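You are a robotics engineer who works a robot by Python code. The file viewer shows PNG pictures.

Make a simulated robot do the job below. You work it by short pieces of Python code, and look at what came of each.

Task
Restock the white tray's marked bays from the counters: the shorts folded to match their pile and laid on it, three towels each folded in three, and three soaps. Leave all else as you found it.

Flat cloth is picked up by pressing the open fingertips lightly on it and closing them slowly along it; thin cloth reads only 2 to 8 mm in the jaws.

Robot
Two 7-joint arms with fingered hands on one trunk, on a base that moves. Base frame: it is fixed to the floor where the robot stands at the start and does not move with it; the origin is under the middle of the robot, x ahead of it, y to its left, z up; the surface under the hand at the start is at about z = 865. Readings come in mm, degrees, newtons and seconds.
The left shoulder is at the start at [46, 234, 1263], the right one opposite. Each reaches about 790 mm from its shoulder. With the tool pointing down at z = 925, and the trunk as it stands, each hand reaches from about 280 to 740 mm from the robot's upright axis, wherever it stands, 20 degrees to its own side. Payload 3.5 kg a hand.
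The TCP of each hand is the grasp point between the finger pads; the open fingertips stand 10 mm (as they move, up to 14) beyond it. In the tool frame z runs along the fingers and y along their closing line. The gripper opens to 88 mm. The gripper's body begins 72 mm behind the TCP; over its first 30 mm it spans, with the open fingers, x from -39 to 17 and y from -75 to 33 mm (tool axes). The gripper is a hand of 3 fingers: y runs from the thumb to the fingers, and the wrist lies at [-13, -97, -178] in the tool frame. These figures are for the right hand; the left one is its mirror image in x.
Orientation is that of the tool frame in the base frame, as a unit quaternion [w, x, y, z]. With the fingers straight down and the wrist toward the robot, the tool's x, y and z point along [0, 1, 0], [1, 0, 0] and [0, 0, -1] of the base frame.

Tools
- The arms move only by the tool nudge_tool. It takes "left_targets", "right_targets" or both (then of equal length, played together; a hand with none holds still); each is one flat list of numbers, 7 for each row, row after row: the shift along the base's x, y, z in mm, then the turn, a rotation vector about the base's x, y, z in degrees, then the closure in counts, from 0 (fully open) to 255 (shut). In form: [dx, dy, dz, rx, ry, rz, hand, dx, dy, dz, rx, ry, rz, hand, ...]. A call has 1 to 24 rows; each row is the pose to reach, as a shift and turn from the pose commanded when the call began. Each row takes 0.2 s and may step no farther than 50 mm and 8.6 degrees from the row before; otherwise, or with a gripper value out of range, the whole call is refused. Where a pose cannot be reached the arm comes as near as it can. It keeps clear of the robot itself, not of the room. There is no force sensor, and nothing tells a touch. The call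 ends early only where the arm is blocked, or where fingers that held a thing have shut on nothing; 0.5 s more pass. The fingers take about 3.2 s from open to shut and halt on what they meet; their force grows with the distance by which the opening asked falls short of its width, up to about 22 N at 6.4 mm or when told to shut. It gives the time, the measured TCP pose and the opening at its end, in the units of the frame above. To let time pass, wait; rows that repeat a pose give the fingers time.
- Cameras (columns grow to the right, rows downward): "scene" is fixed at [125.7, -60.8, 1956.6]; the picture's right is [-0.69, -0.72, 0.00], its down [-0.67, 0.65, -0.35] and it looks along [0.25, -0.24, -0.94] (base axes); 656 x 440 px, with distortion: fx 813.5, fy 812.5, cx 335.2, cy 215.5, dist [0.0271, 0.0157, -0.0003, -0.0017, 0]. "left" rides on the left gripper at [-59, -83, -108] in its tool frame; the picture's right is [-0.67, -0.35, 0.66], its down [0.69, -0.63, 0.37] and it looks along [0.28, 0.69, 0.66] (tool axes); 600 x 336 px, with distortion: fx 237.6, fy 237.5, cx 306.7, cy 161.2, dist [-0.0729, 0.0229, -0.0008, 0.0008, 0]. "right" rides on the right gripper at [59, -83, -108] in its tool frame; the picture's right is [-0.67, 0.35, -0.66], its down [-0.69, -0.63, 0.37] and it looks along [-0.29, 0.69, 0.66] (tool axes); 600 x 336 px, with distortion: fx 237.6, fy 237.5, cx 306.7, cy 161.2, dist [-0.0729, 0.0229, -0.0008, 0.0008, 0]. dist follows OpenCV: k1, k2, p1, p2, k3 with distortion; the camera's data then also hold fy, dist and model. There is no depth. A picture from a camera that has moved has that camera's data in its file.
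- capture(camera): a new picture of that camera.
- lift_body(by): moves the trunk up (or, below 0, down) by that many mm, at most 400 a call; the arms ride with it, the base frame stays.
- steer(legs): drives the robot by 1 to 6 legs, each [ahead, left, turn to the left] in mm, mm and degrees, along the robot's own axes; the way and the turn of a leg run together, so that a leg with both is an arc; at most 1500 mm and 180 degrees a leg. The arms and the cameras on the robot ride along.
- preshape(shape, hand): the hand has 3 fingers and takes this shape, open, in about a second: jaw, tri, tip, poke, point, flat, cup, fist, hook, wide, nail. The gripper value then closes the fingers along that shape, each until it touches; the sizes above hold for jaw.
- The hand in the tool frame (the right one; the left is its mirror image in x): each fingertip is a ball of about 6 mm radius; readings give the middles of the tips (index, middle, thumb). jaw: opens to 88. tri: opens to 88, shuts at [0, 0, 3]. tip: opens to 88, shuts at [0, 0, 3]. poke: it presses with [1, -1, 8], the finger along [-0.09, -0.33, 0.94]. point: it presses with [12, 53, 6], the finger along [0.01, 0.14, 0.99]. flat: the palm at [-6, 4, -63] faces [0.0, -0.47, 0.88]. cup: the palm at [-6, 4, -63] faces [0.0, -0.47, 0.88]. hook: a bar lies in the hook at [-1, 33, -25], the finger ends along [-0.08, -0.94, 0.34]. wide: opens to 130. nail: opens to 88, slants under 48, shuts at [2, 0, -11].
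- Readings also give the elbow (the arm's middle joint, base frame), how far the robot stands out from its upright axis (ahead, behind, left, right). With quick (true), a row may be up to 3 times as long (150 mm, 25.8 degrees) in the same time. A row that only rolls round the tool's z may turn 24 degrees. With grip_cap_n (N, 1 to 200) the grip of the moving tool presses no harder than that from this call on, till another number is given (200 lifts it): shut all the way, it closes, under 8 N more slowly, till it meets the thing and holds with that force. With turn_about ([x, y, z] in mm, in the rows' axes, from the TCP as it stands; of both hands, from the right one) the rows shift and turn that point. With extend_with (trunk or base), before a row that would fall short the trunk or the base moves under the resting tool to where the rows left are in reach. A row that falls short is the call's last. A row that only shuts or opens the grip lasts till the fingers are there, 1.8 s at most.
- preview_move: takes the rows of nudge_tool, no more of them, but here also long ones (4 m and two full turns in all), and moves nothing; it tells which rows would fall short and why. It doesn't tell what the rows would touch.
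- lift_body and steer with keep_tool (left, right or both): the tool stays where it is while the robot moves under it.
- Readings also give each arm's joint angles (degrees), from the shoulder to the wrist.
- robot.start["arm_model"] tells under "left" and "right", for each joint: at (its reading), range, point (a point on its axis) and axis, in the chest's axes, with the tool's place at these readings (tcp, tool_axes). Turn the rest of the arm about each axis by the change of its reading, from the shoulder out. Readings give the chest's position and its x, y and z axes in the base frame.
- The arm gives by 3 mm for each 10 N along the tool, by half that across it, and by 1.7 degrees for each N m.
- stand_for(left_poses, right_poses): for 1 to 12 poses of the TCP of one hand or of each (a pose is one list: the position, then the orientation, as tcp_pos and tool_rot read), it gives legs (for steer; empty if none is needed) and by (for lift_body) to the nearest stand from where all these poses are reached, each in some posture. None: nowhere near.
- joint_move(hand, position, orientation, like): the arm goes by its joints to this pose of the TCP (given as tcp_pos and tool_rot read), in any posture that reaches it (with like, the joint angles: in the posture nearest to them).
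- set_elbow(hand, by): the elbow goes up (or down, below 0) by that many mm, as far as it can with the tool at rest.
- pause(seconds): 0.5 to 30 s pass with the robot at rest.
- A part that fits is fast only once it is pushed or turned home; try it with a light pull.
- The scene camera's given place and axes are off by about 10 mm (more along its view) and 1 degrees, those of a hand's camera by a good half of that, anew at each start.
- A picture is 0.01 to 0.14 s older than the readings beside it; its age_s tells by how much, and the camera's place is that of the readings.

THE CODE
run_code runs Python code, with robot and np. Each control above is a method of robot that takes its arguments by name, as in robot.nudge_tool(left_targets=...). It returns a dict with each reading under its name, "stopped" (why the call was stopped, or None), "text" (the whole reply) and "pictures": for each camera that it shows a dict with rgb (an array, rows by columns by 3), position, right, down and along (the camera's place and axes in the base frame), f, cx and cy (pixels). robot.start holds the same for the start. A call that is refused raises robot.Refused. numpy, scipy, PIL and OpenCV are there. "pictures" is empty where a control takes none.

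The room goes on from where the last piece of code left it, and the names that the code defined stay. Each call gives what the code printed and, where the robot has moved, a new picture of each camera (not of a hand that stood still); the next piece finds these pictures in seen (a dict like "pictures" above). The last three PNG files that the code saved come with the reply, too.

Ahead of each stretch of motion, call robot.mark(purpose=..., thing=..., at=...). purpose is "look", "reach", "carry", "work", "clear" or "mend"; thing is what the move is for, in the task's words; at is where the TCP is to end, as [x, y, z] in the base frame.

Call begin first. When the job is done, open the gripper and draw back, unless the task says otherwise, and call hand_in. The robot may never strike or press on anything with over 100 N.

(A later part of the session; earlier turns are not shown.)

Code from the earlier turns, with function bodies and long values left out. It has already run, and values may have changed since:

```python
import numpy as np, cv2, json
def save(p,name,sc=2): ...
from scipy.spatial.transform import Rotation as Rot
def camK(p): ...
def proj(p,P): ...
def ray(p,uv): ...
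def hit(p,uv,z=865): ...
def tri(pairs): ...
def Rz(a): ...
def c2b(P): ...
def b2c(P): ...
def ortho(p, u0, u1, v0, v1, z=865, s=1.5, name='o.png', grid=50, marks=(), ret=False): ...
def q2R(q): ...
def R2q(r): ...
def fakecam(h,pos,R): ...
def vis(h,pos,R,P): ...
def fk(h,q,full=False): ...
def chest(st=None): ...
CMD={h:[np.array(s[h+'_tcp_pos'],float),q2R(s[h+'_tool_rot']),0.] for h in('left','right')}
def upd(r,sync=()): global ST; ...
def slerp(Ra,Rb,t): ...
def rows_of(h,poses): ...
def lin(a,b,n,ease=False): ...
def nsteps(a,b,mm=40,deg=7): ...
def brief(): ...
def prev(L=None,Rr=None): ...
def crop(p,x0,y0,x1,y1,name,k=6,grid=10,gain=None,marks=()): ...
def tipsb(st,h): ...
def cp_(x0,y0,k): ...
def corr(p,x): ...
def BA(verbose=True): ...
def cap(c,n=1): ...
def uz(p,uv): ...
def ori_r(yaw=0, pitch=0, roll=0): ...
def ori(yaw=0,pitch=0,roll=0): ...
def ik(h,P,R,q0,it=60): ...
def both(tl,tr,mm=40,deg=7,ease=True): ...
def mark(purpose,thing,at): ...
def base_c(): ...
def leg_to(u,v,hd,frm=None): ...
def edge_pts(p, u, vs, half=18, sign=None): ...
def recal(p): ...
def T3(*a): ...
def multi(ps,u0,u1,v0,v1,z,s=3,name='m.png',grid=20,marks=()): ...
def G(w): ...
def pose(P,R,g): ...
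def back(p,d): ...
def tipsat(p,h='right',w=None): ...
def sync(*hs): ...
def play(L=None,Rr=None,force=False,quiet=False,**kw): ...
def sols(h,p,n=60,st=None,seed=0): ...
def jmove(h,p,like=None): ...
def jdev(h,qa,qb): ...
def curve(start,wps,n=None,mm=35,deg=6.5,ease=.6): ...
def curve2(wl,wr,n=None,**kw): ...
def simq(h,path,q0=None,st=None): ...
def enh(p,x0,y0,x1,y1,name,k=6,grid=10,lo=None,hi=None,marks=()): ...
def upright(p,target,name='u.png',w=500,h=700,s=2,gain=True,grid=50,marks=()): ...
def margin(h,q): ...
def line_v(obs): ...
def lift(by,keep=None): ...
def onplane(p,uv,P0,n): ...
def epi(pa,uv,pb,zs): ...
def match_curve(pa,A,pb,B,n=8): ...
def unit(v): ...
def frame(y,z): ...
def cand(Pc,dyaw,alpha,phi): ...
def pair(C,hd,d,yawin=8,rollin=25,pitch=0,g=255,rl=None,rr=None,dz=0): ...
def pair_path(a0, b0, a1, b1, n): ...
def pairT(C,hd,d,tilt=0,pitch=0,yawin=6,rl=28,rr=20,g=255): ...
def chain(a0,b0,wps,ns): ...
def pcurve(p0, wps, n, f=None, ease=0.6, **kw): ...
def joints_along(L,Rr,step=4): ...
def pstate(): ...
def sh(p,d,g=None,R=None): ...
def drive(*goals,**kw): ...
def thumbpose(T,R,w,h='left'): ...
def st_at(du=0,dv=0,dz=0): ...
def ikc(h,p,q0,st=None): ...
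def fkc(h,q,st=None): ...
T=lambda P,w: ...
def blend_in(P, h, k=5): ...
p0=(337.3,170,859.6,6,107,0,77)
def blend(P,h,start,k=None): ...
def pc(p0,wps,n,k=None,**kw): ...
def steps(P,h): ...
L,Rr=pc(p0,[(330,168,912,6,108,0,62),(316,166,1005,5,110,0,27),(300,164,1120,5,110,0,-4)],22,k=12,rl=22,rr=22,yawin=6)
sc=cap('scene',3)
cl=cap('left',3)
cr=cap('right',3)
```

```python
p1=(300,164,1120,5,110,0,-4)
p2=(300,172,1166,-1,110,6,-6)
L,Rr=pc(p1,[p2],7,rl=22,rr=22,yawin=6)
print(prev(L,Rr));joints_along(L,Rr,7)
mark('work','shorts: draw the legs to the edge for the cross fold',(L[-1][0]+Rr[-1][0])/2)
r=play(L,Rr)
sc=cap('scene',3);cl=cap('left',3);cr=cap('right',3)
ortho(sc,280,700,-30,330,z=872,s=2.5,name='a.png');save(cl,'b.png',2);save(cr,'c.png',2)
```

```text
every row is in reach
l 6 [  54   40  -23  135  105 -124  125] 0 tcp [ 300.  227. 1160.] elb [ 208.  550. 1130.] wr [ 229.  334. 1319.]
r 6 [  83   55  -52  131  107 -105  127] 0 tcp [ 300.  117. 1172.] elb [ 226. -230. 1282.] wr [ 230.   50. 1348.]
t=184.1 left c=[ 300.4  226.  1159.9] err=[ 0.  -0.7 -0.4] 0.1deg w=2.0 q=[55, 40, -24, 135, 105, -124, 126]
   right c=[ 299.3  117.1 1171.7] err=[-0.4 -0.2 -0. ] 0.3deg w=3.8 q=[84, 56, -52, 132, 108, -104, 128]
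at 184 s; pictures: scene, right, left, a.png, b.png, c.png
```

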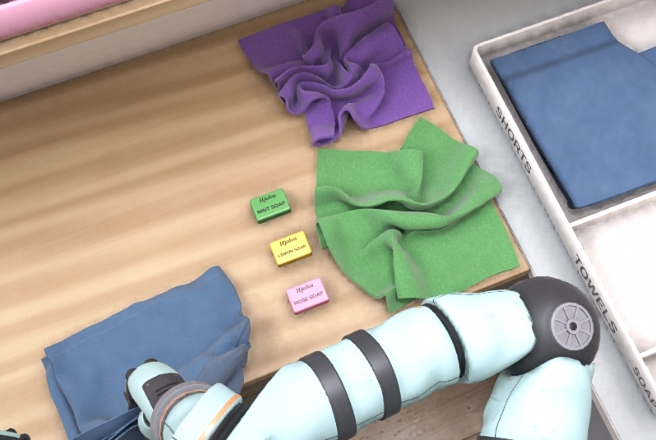

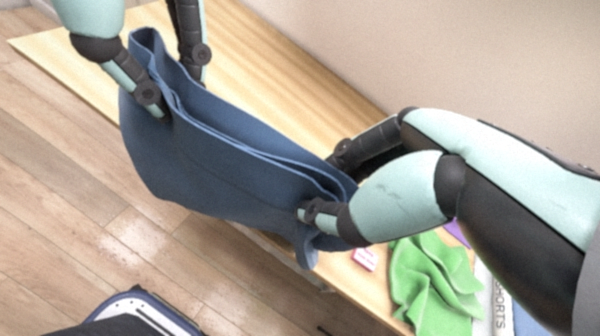

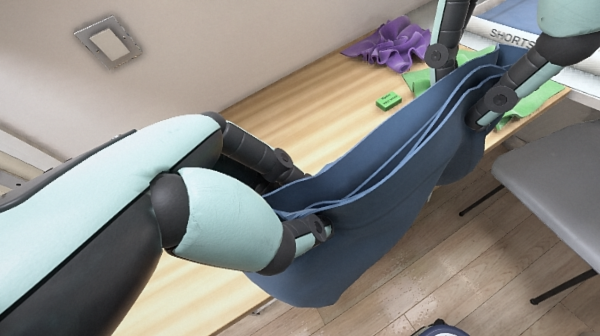

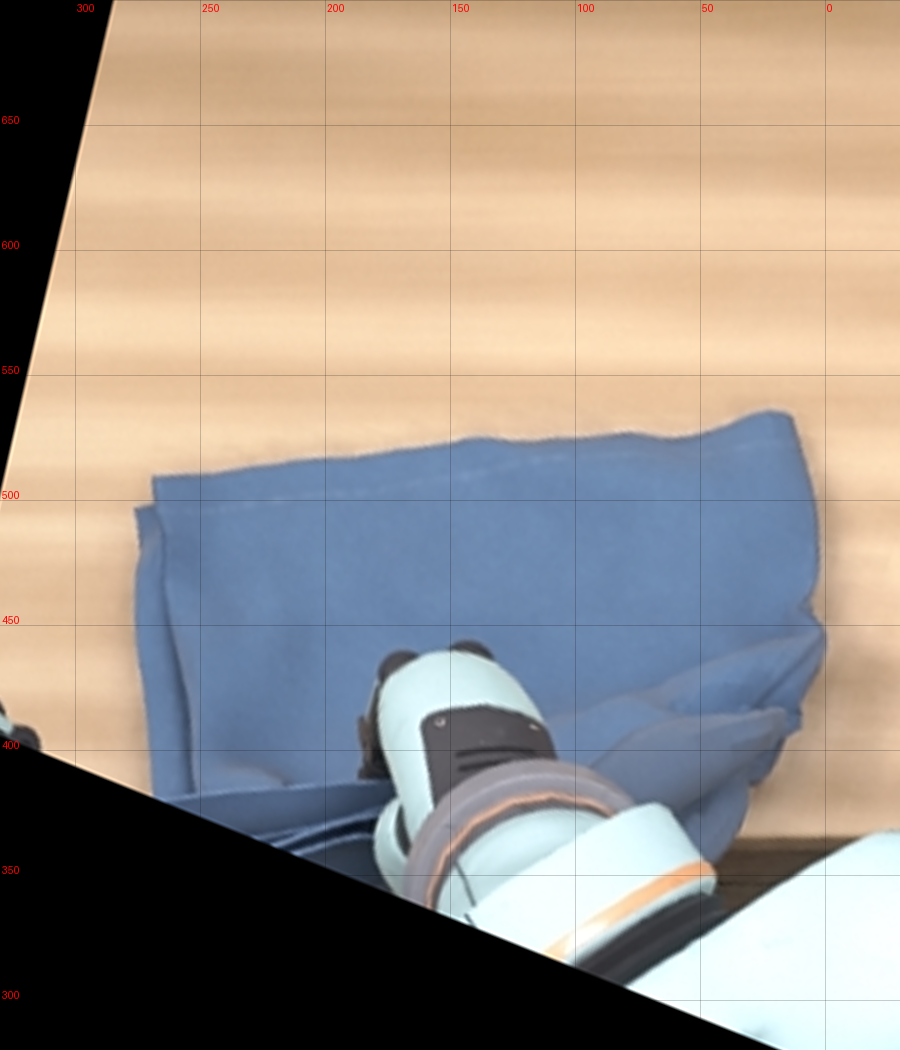

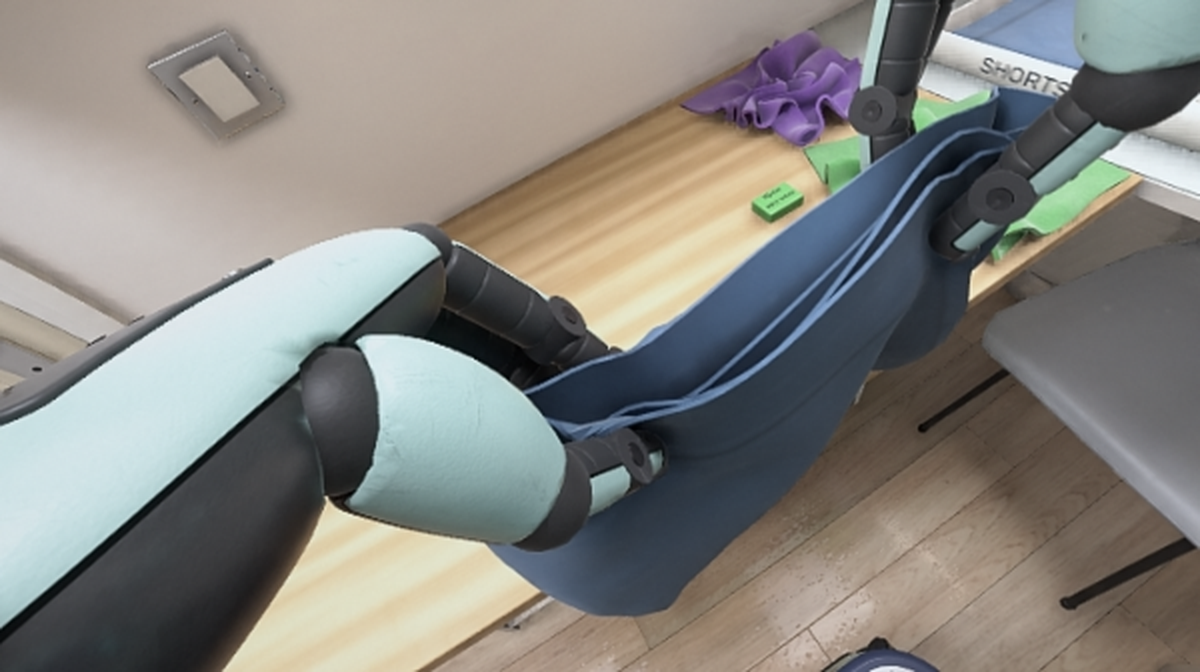

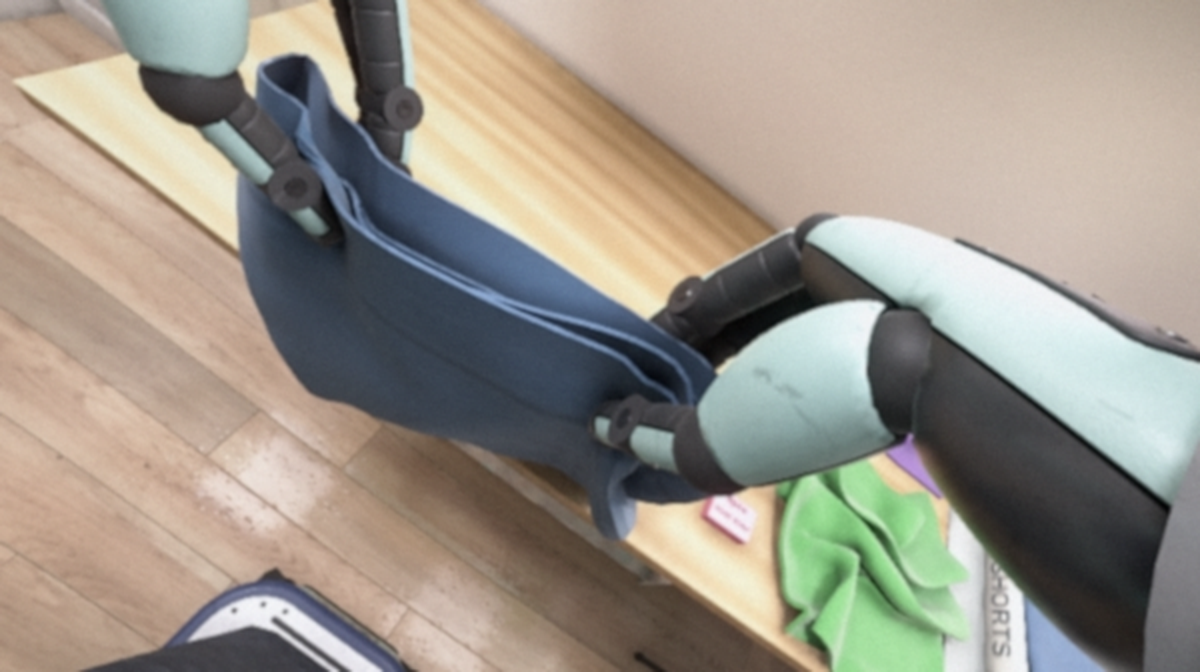

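```python
wps=[(368,173,1148,2,110,2,-6),(443,175,1112,4,110,0,-8),(503,178,1045,4,110,0,-10),(540,180,965,4,110,0,-10),(555,181,893,4,110,0,-10)]
L,Rr=pc(p2,wps,22,rl=22,rr=22,yawin=6)
print(prev(L,Rr),steps(L,'left'),steps(Rr,'right'));joints_along(L,Rr,6)
mark('work','shorts: fold the waist over the legs',(L[-1][0]+Rr[-1][0])/2)
r=play(L,Rr)
sc=cap('scene',3);cl=cap('left',3);cr=cap('right',3)
ortho(sc,280,700,-30,330,z=878,s=2.5,name='a.png');save(cl,'b.png',2);save(cr,'c.png',2)
```

```text
every row is in reach (np.float64(24.9), np.float64(1.0)) (np.float64(24.9), np.float64(1.0))
l 5 [  56   34  -24  118   96 -124  113] 0 tcp [ 380.  228. 1141.] elb [ 221.  520. 1123.] wr [ 306.  320. 1311.]
l 11 [  54   23  -22   88   77 -108   83] 0 tcp [ 489.  232. 1061.] elb [ 221.  471. 1093.] wr [ 423.  318. 1229.]
l 17 [ 53  16 -23  63  63 -81  58] 0 tcp [542. 235. 944.] elb [ 217.  436. 1077.] wr [ 476.  318. 1117.]
l 21 [ 54  14 -25  51  60 -70  49] 0 tcp [551. 236. 893.] elb [ 219.  424. 1079.] wr [ 487.  321. 1068.]
r 5 [ 72  50 -47 115  97 -95 103] 0 tcp [ 386.  118. 1144.] elb [ 228. -226. 1224.] wr [ 317.   32. 1315.]
r 11 [ 68  36 -46  82  90 -83  74] 0 tcp [ 496.  123. 1061.] elb [ 245. -169. 1175.] wr [ 442.   29. 1241.]
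r 17 [ 65  22 -47  52  82 -66  49] 0 tcp [550. 125. 944.] elb [ 247. -105. 1134.] wr [ 497.   34. 1119.]
r 21 [ 65  15 -46  36  82 -58  36] 0 tcp [559. 126. 893.] elb [ 245.  -70. 1125.] wr [ 506.   34. 1066.]
t=189.2 left c=[551.1 234.6 893.7] err=[-0.1 -1.2  0.7] 0.3deg w=2.0 q=[53, 14, -26, 53, 60, -70, 50]
   right c=[558.7 125.8 892.8] err=[-0.1 -0.4 -0.2] 0.5deg w=3.8 q=[64, 16, -46, 38, 81, -58, 37]
at 189 s; pictures: scene, right, left, a.png, b.png, c.png
```

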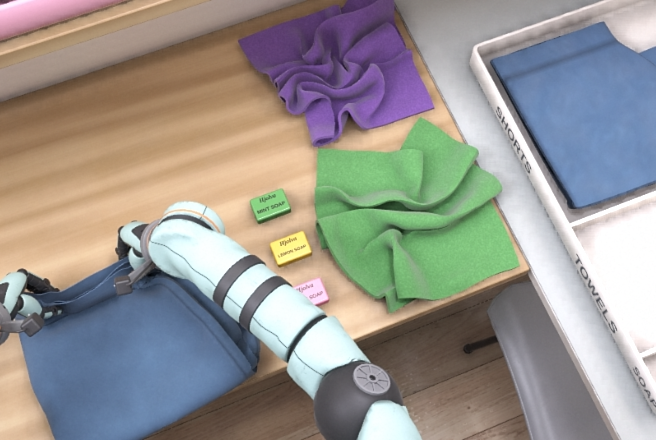

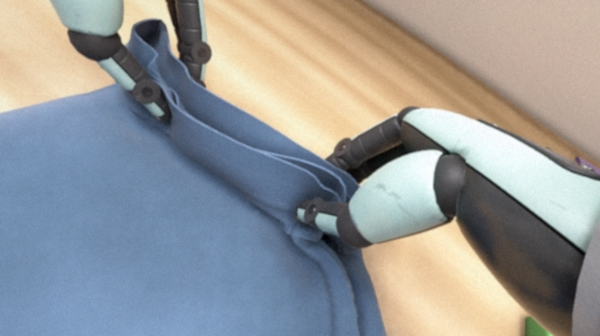

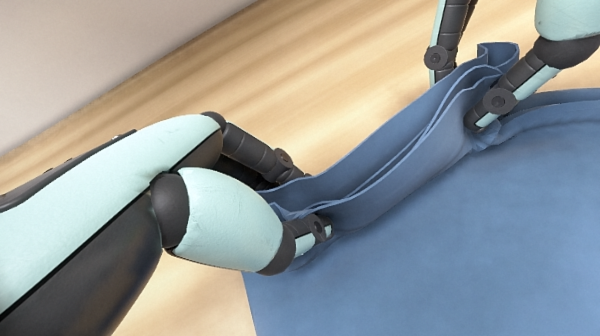

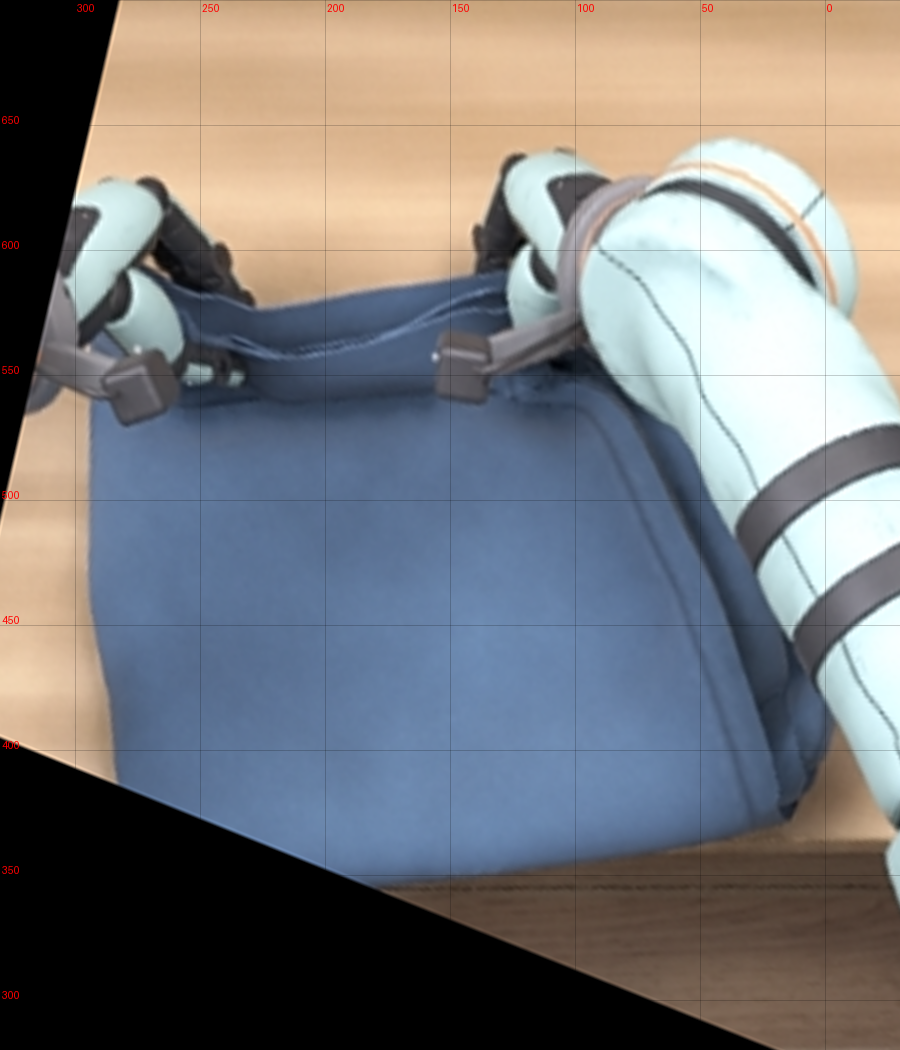

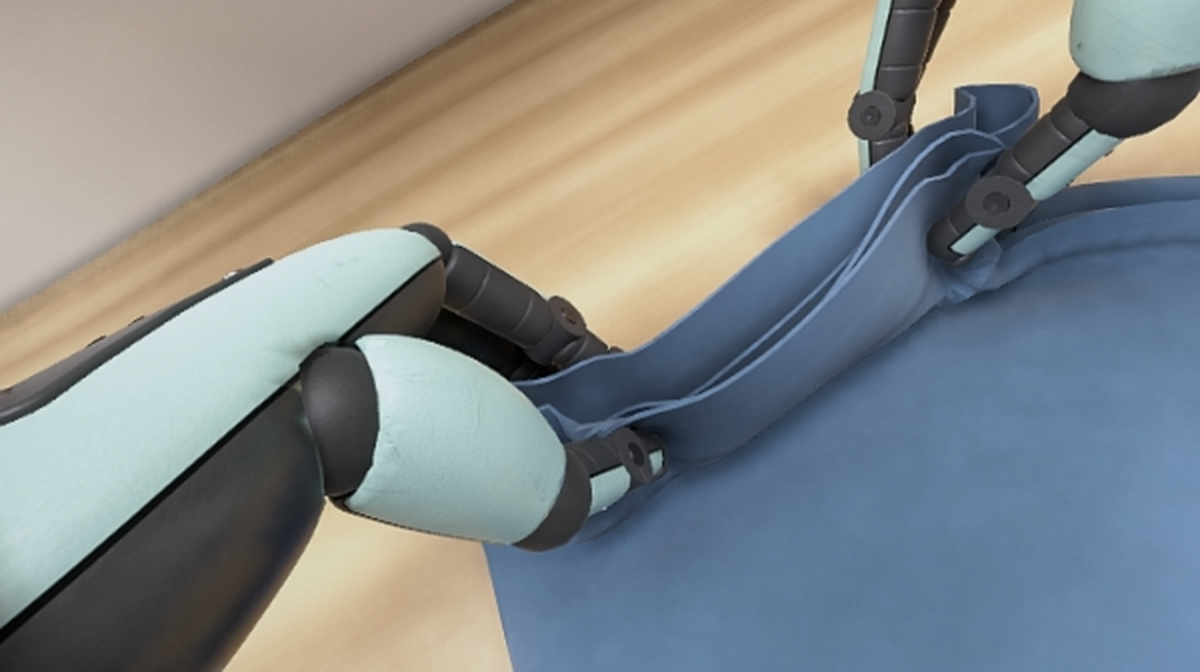

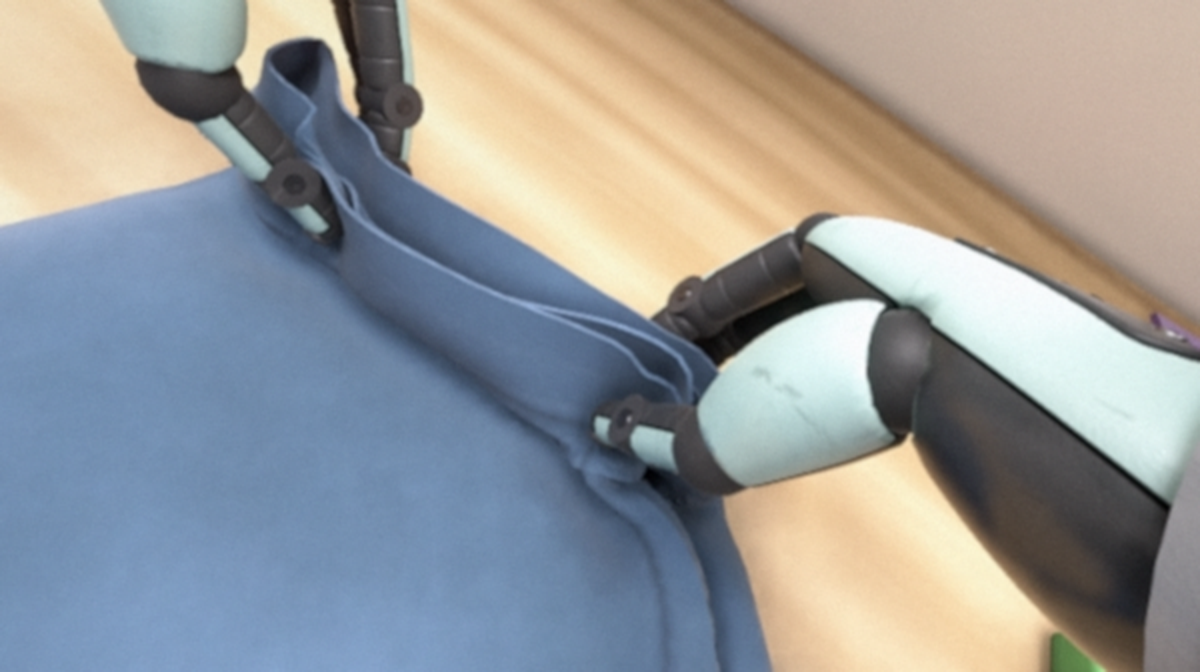

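```python
p3=(555,181,893,4,110,0,-10);p4=(553,169,892,1,110,0,-10)
L1,R1=pc(p3,[p4],3,rl=22,rr=22,yawin=6)
def opening(P,w,n,d):
    return [sh(P,np.array(d)*(i+1)/n,g=G(w*(i+1)/n)) for i in range(n)]
L2=opening(L1[-1],44,8,[18,0,7]);R2=opening(R1[-1],44,8,[18,0,7])
p5=(571,169,899,1,110,0,-10)
def path_back(rl,zm,pm):
    return pcurve(p5,[(566,169,945,1,120,0,-6),(450,166,zm,2,140,0,pm),(325,162,940,4,160,0,55),(275,160,892,5,165,0,76)],26,rl=rl,rr=rl,yawin=6,g=G(52))
for rl,zm,pm in [(22,975,20),(18,975,20),(22,990,10),(15,975,25)]:
    L3,R3=path_back(rl,zm,pm)
    SL=simq('left',L1+L2+L3);SR=simq('right',R1+R2+R3)
    print(rl,zm,pm,SL[-1][:2],SR[-1][:2],min(abs(x[0][5]) for x in SL),min(abs(x[0][5]) for x in SR),prev(L3,R3)[:200])
```

```text
22 975 20 (array([-30., -20.,  -6.,  96., -64.,  60.,  12.]), 0) (array([-23.,  -9.,  -5.,  96., -63.,  59.,  23.]), 0) 4.0 7.0 every row is in reach
18 975 20 (array([  -9.,   23.,  -51.,   97., -115.,  -62.,  151.]), 0) (array([  -0.,   33.,  -56.,   97., -111.,  -62.,  160.]), 0) 31.0 35.0 every row is in reach
22 990 10 (array([  -9.,   23.,  -49.,   98., -120.,  -58.,  156.]), 0) (array([  -2.,   33.,  -52.,   97., -120.,  -57.,  167.]), 0) 15.0 14.0 every row is in reach
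15 975 25 (array([  -6.,   23.,  -55.,   97., -107.,  -67.,  146.]), 0) (array([   3.,   34.,  -62.,   97., -102.,  -68.,  154.]), 0) 43.0 47.0 every row is in reach
at 190 s; pictures: scene
```

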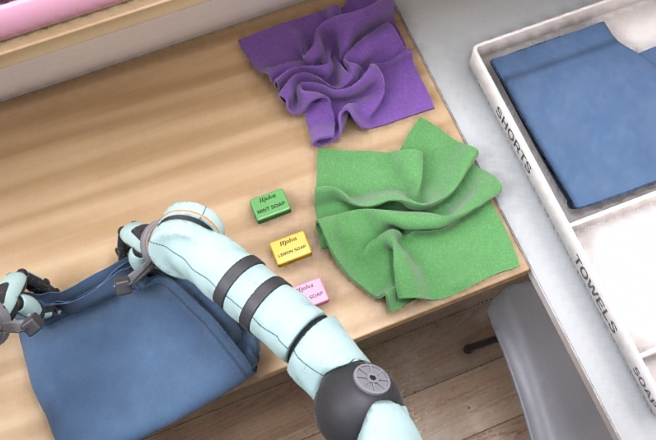

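```python
mark('work','shorts: line up the waist part',(L1[-1][0]+R1[-1][0])/2)
r=play(L1,R1,quiet=True)
p6=(568,169,950,1,122,0,-5)
a,b=pairT(p6[:3],p6[3],p6[4],tilt=0,pitch=p6[6],rl=18,rr=18,yawin=6,g=G(52))
L3=curve(L2[-1],[a],n=4,ease=.3);R3=curve(R2[-1],[b],n=4,ease=.3)
mark('clear','shorts',(a[0]+b[0])/2)
r=play(L2+L3,R2+R3)
sc=cap('scene',3);cl=cap('left',3);cr=cap('right',3)
ortho(sc,280,700,-30,330,z=885,s=2.5,name='a.png');save(cl,'b.png',2);save(cr,'c.png',2)
```

```text
t=193.6 left c=[566.7 229.8 949.9] err=[-0.2 -0.2 -0.1] 0.1deg w=51.5 q=[57, 16, -26, 58, 59, -76, 52]
   right c=[568.2 107.2 949.7] err=[-0.8 -0.8 -0.3] 0.2deg w=52.8 q=[65, 24, -48, 56, 74, -64, 54]
at 194 s; pictures: scene, right, left, a.png, b.png, c.png
```

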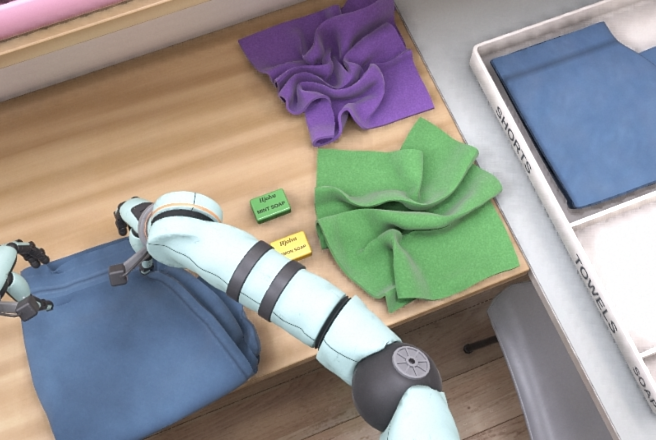

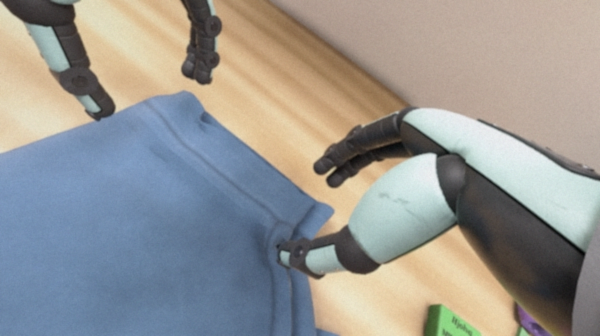

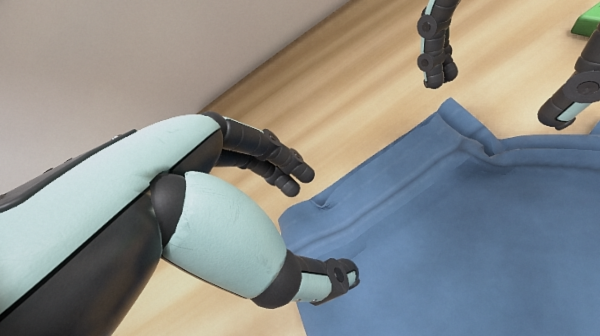

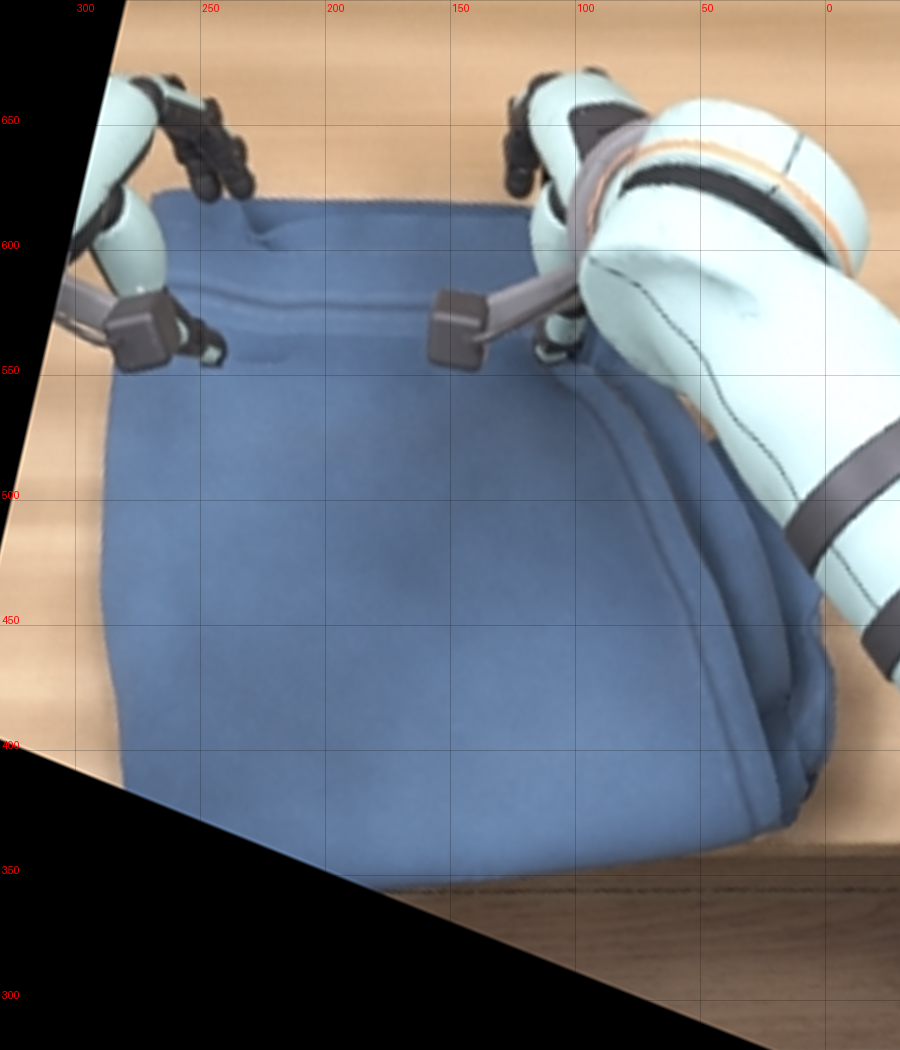

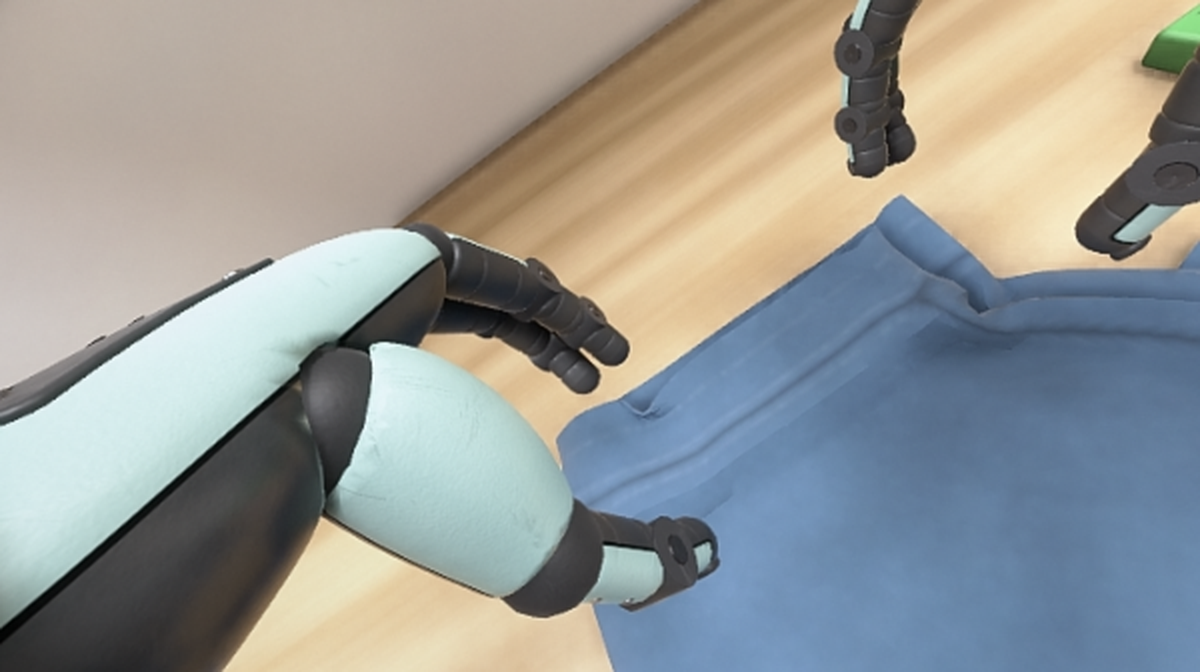

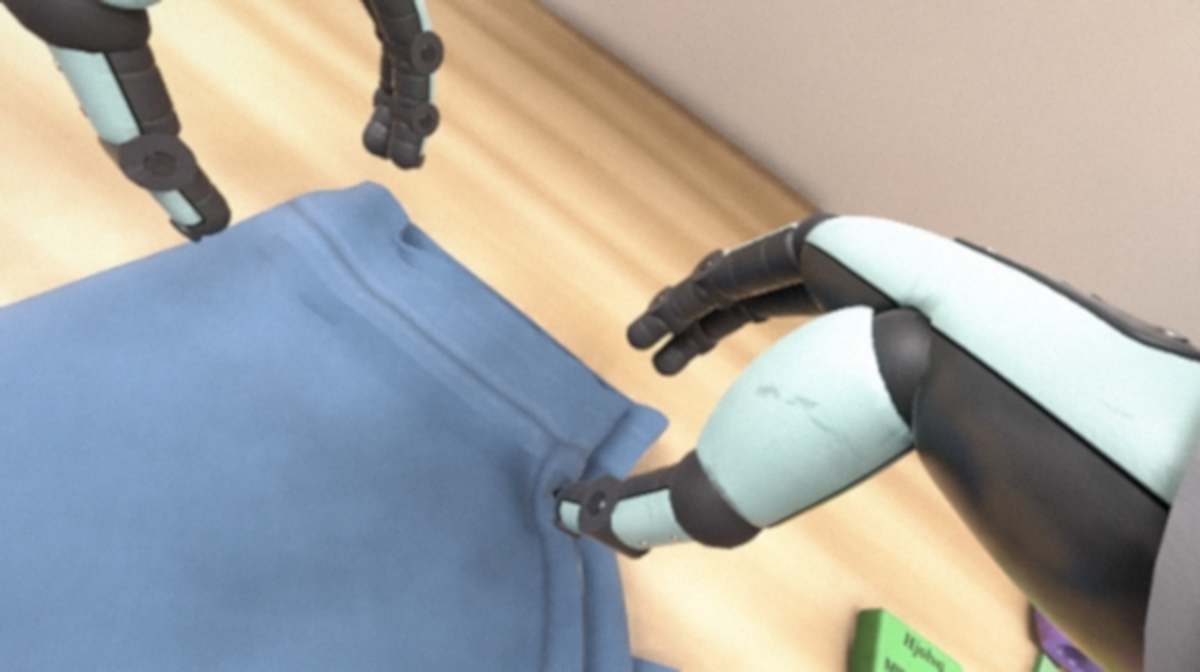

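```python
L3,R3=pc(p6,[(450,166,972,2,138,0,24),(330,163,940,4,152,0,52),(285,162,898,5,156,0,66)],20,k=8,rl=13,rr=13,yawin=5,g=G(58))
SL=simq('left',L3);SR=simq('right',R3);print(SL[-1],SR[-1],steps(L3,'left'))
mark('reach','folded shorts, cross fold',(L3[-1][0]+R3[-1][0])/2)
r=play(L3,R3)
sc=cap('scene',3);cl=cap('left',3);cr=cap('right',3)
ortho(sc,280,700,-30,330,z=885,s=2.5,name='a.png');save(cl,'b.png',2.2);save(cr,'c.png',2.2)
```

```text
(array([ -5.,  25., -56., 105., -90., -62., 130.]), 0, array([-72., 514., 960.])) (array([  5.,  37., -64., 106., -84., -62., 138.]), 0, array([ -19., -231.,  987.])) (np.float64(21.6), np.float64(4.6))
t=198.6 left c=[278.2 239.7 897.8] err=[ 0.   0.  -0.2] 0.2deg w=57.5 q=[-5, 26, -57, 106, -90, -62, 130]
   right c=[290.7  83.7 898.1] err=[-1.1 -0.6  0.1] 0.3deg w=59.0 q=[7, 37, -66, 107, -82, -65, 138]
at 199 s; pictures: scene, right, left, a.png, b.png, c.png
```

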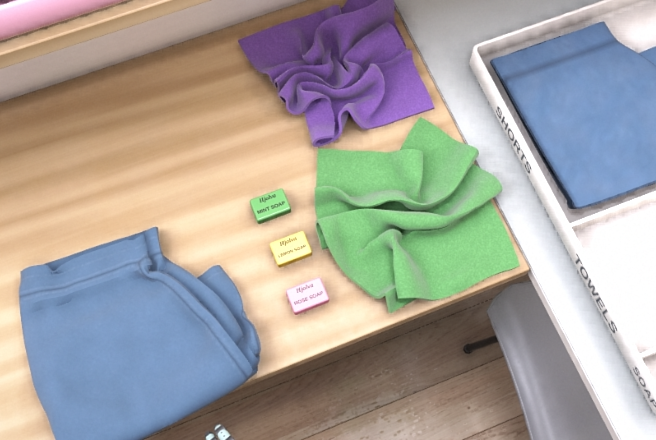

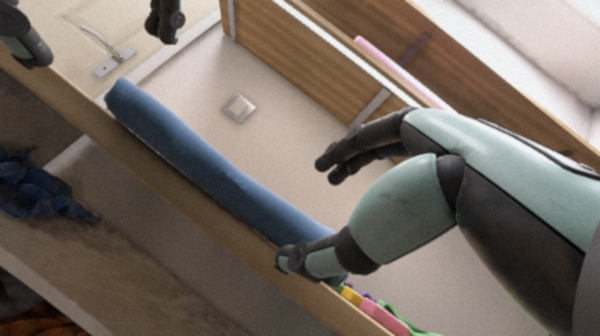

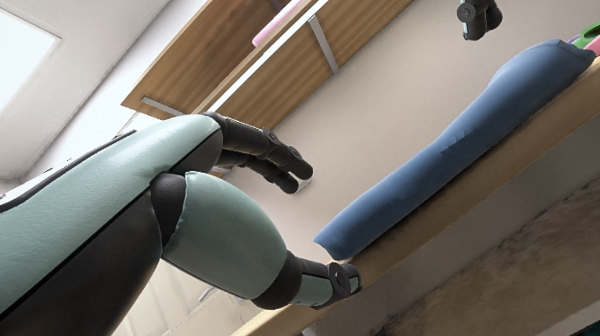

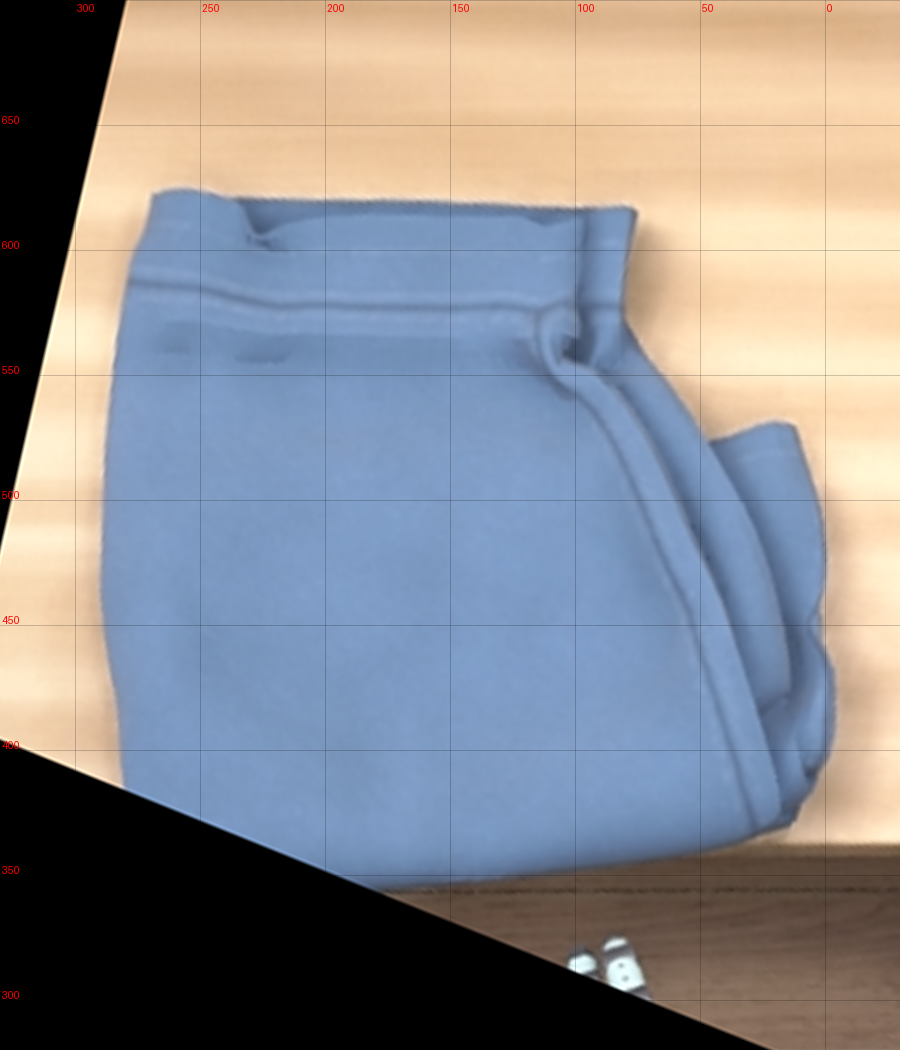

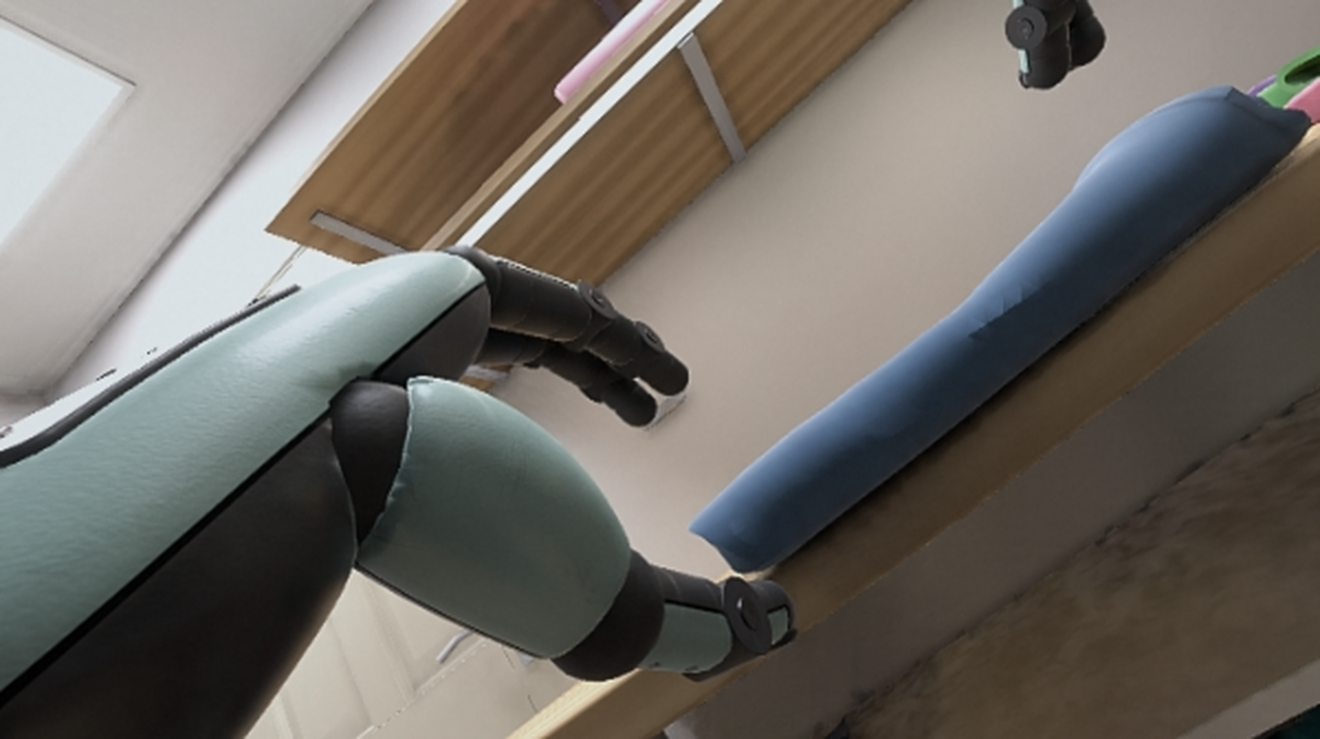

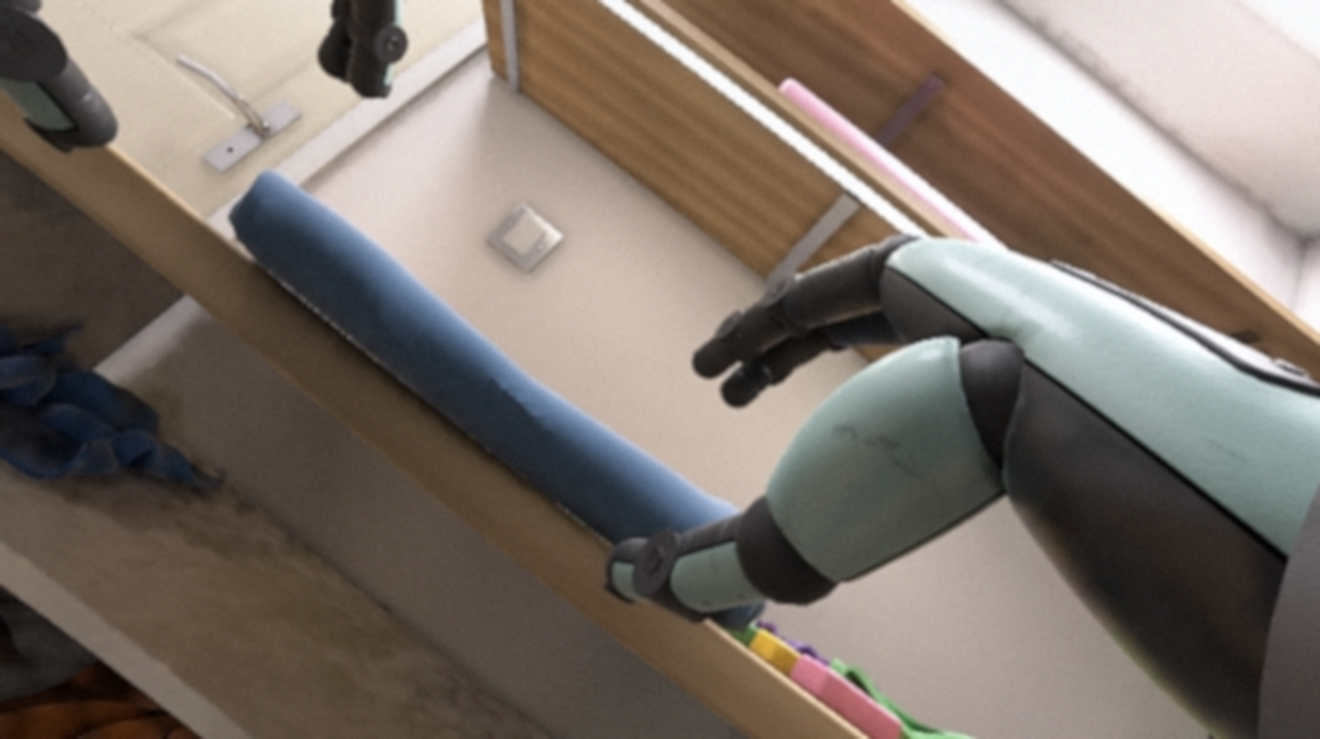

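```python
print(b2c(cl['position']),b2c(cr['position']))
print(T3((cl,(313.5,241)),(cr,(122,78))),T3((cl,(335,259)),(cr,(108,108))))
# silhouettes of the roll on planes u=const
for nm,p,pts,u in [('L top',cl,[(330,222),(360,196),(400,168),(440,138),(480,95),(500,70)],352),('L bot',cl,[(345,259),(380,236),(420,205),(470,167),(520,127),(560,93)],356),
                   ('R top',cr,[(140,88),(170,110),(210,146),(250,178),(290,207),(330,229)],355),('R bot',cr,[(120,122),(160,153),(200,187),(240,218),(275,244)],360)]:
    print(nm,np.round(b2c(onplane(p,np.array(pts,float),c2b([u,0,0]),c2b([1,0,0])))).tolist())
e=[(140,440),(180,421),(220,399),(245,381)]
crop(sc,110,340,280,440,'a.png',k=7)
ortho(sc,380,720,-830,-440,z=888,s=2.5,name='b.png')
```

```text
[154.2 203.9 880.2] [150.5 102.9 866.6]
(array([348.1, 272.3, 895.1]), array([0.5, 0.5])) (array([365.4, 271.8, 871.1]), array([2.5, 2.5]))
L top [[352.0, 252.0, 900.0], [352.0, 219.0, 901.0], [352.0, 181.0, 898.0], [352.0, 143.0, 897.0], [352.0, 99.0, 903.0], [352.0, 75.0, 907.0]]
L bot [[356.0, 262.0, 869.0], [356.0, 227.0, 867.0], [356.0, 188.0, 867.0], [356.0, 142.0, 867.0], [356.0, 97.0, 867.0], [356.0, 61.0, 868.0]]
R top [[355.0, 260.0, 899.0], [355.0, 226.0, 900.0], [355.0, 177.0, 898.0], [355.0, 132.0, 898.0], [355.0, 90.0, 899.0], [355.0, 51.0, 906.0]]
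R bot [[360.0, 251.0, 866.0], [360.0, 206.0, 867.0], [360.0, 160.0, 866.0], [360.0, 118.0, 867.0], [360.0, 81.0, 868.0]]
at 199 s; pictures: a.png, b.png
```

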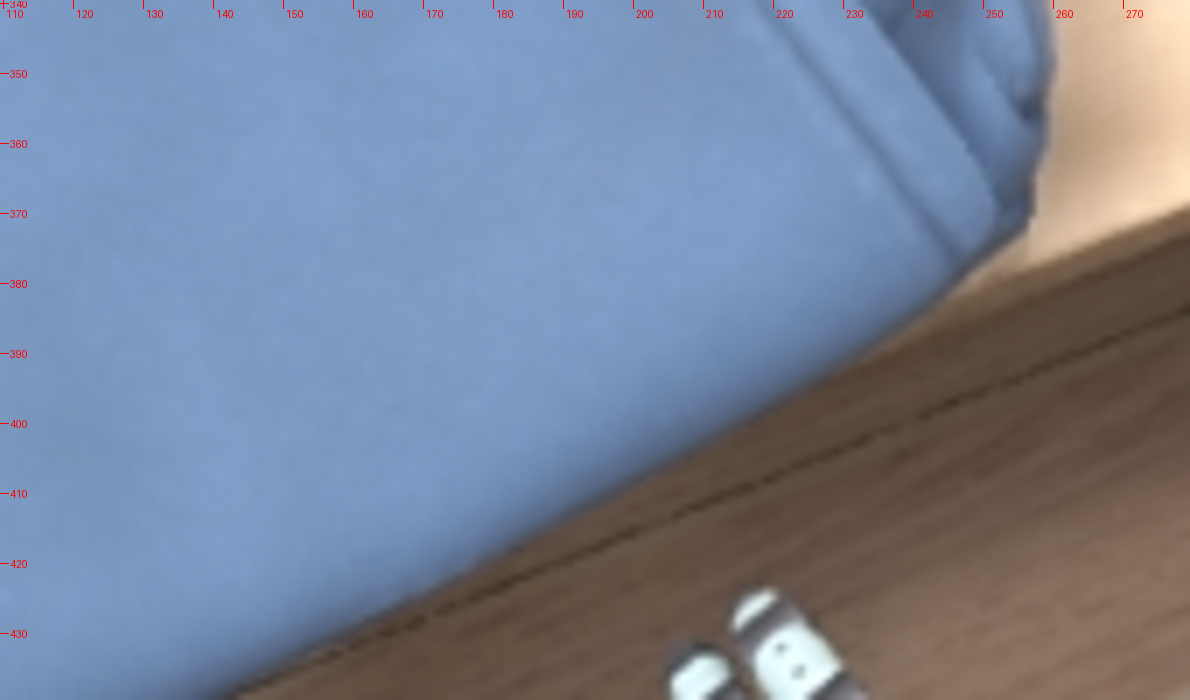

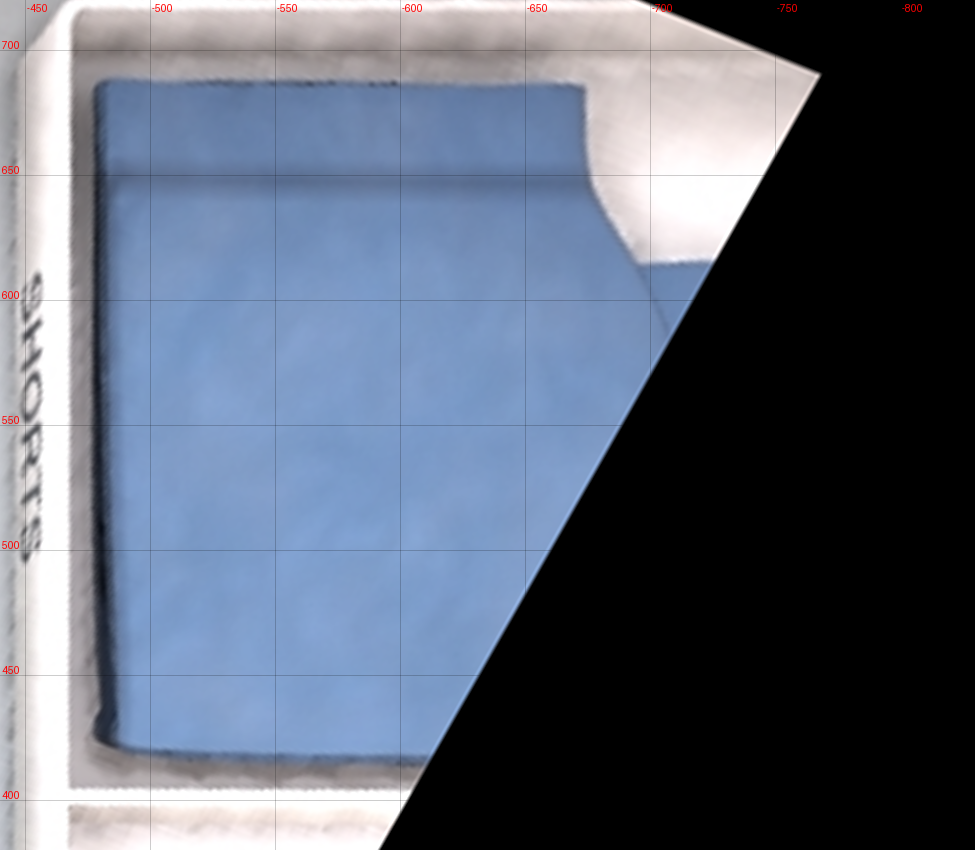

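```python
RL=pairT([0,0,0],5,0,pitch=58,yawin=5,rl=13)[0][1]
gL=pose([362,232,883],RL,G(58))
L=curve(CMD['left'],[pose([322,238,887],RL,G(60)),gL],n=6)
L+=[(gL[0],RL,255)]*3
print(prev(L,None))
mark('reach','folded shorts, cross fold (left)',gL[0])
r=play(L,None)
L=curve(CMD['left'],[sh(CMD['left'],[-18,0,3])],n=3)
mark('work','folded shorts: draw the fold past the edge',L[-1][0])
r=play(L,None)
sc=cap('scene',3);cl=cap('left',3);cr=cap('right',3)
ortho(sc,280,700,-30,330,z=885,s=2.5,name='a.png');save(cl,'b.png',2.2);save(cr,'c.png',2.2)
```

```text
every row is in reach
t=203.6 left c=[361.6 231.3 882.9] err=[-0.4 -0.7 -0.1] 0.3deg w=0.0 q=[4, 20, -50, 99, -76, -51, 120]
   right c=[290.9  83.4 898. ] err=[-0.9 -0.9  0. ] 0.2deg w=59.0 q=[7, 37, -66, 107, -82, -65, 138]
t=204.7 left c=[344.8 231.9 885.7] err=[ 0.8 -0.1 -0.3] 0.3deg w=0.0 q=[2, 21, -50, 102, -77, -52, 119]
   right c=[291.1  83.6 897.9] err=[-0.7 -0.7 -0.1] 0.2deg w=59.0 q=[7, 37, -66, 107, -82, -65, 138]
at 205 s; pictures: scene, left, a.png, b.png, c.png
```

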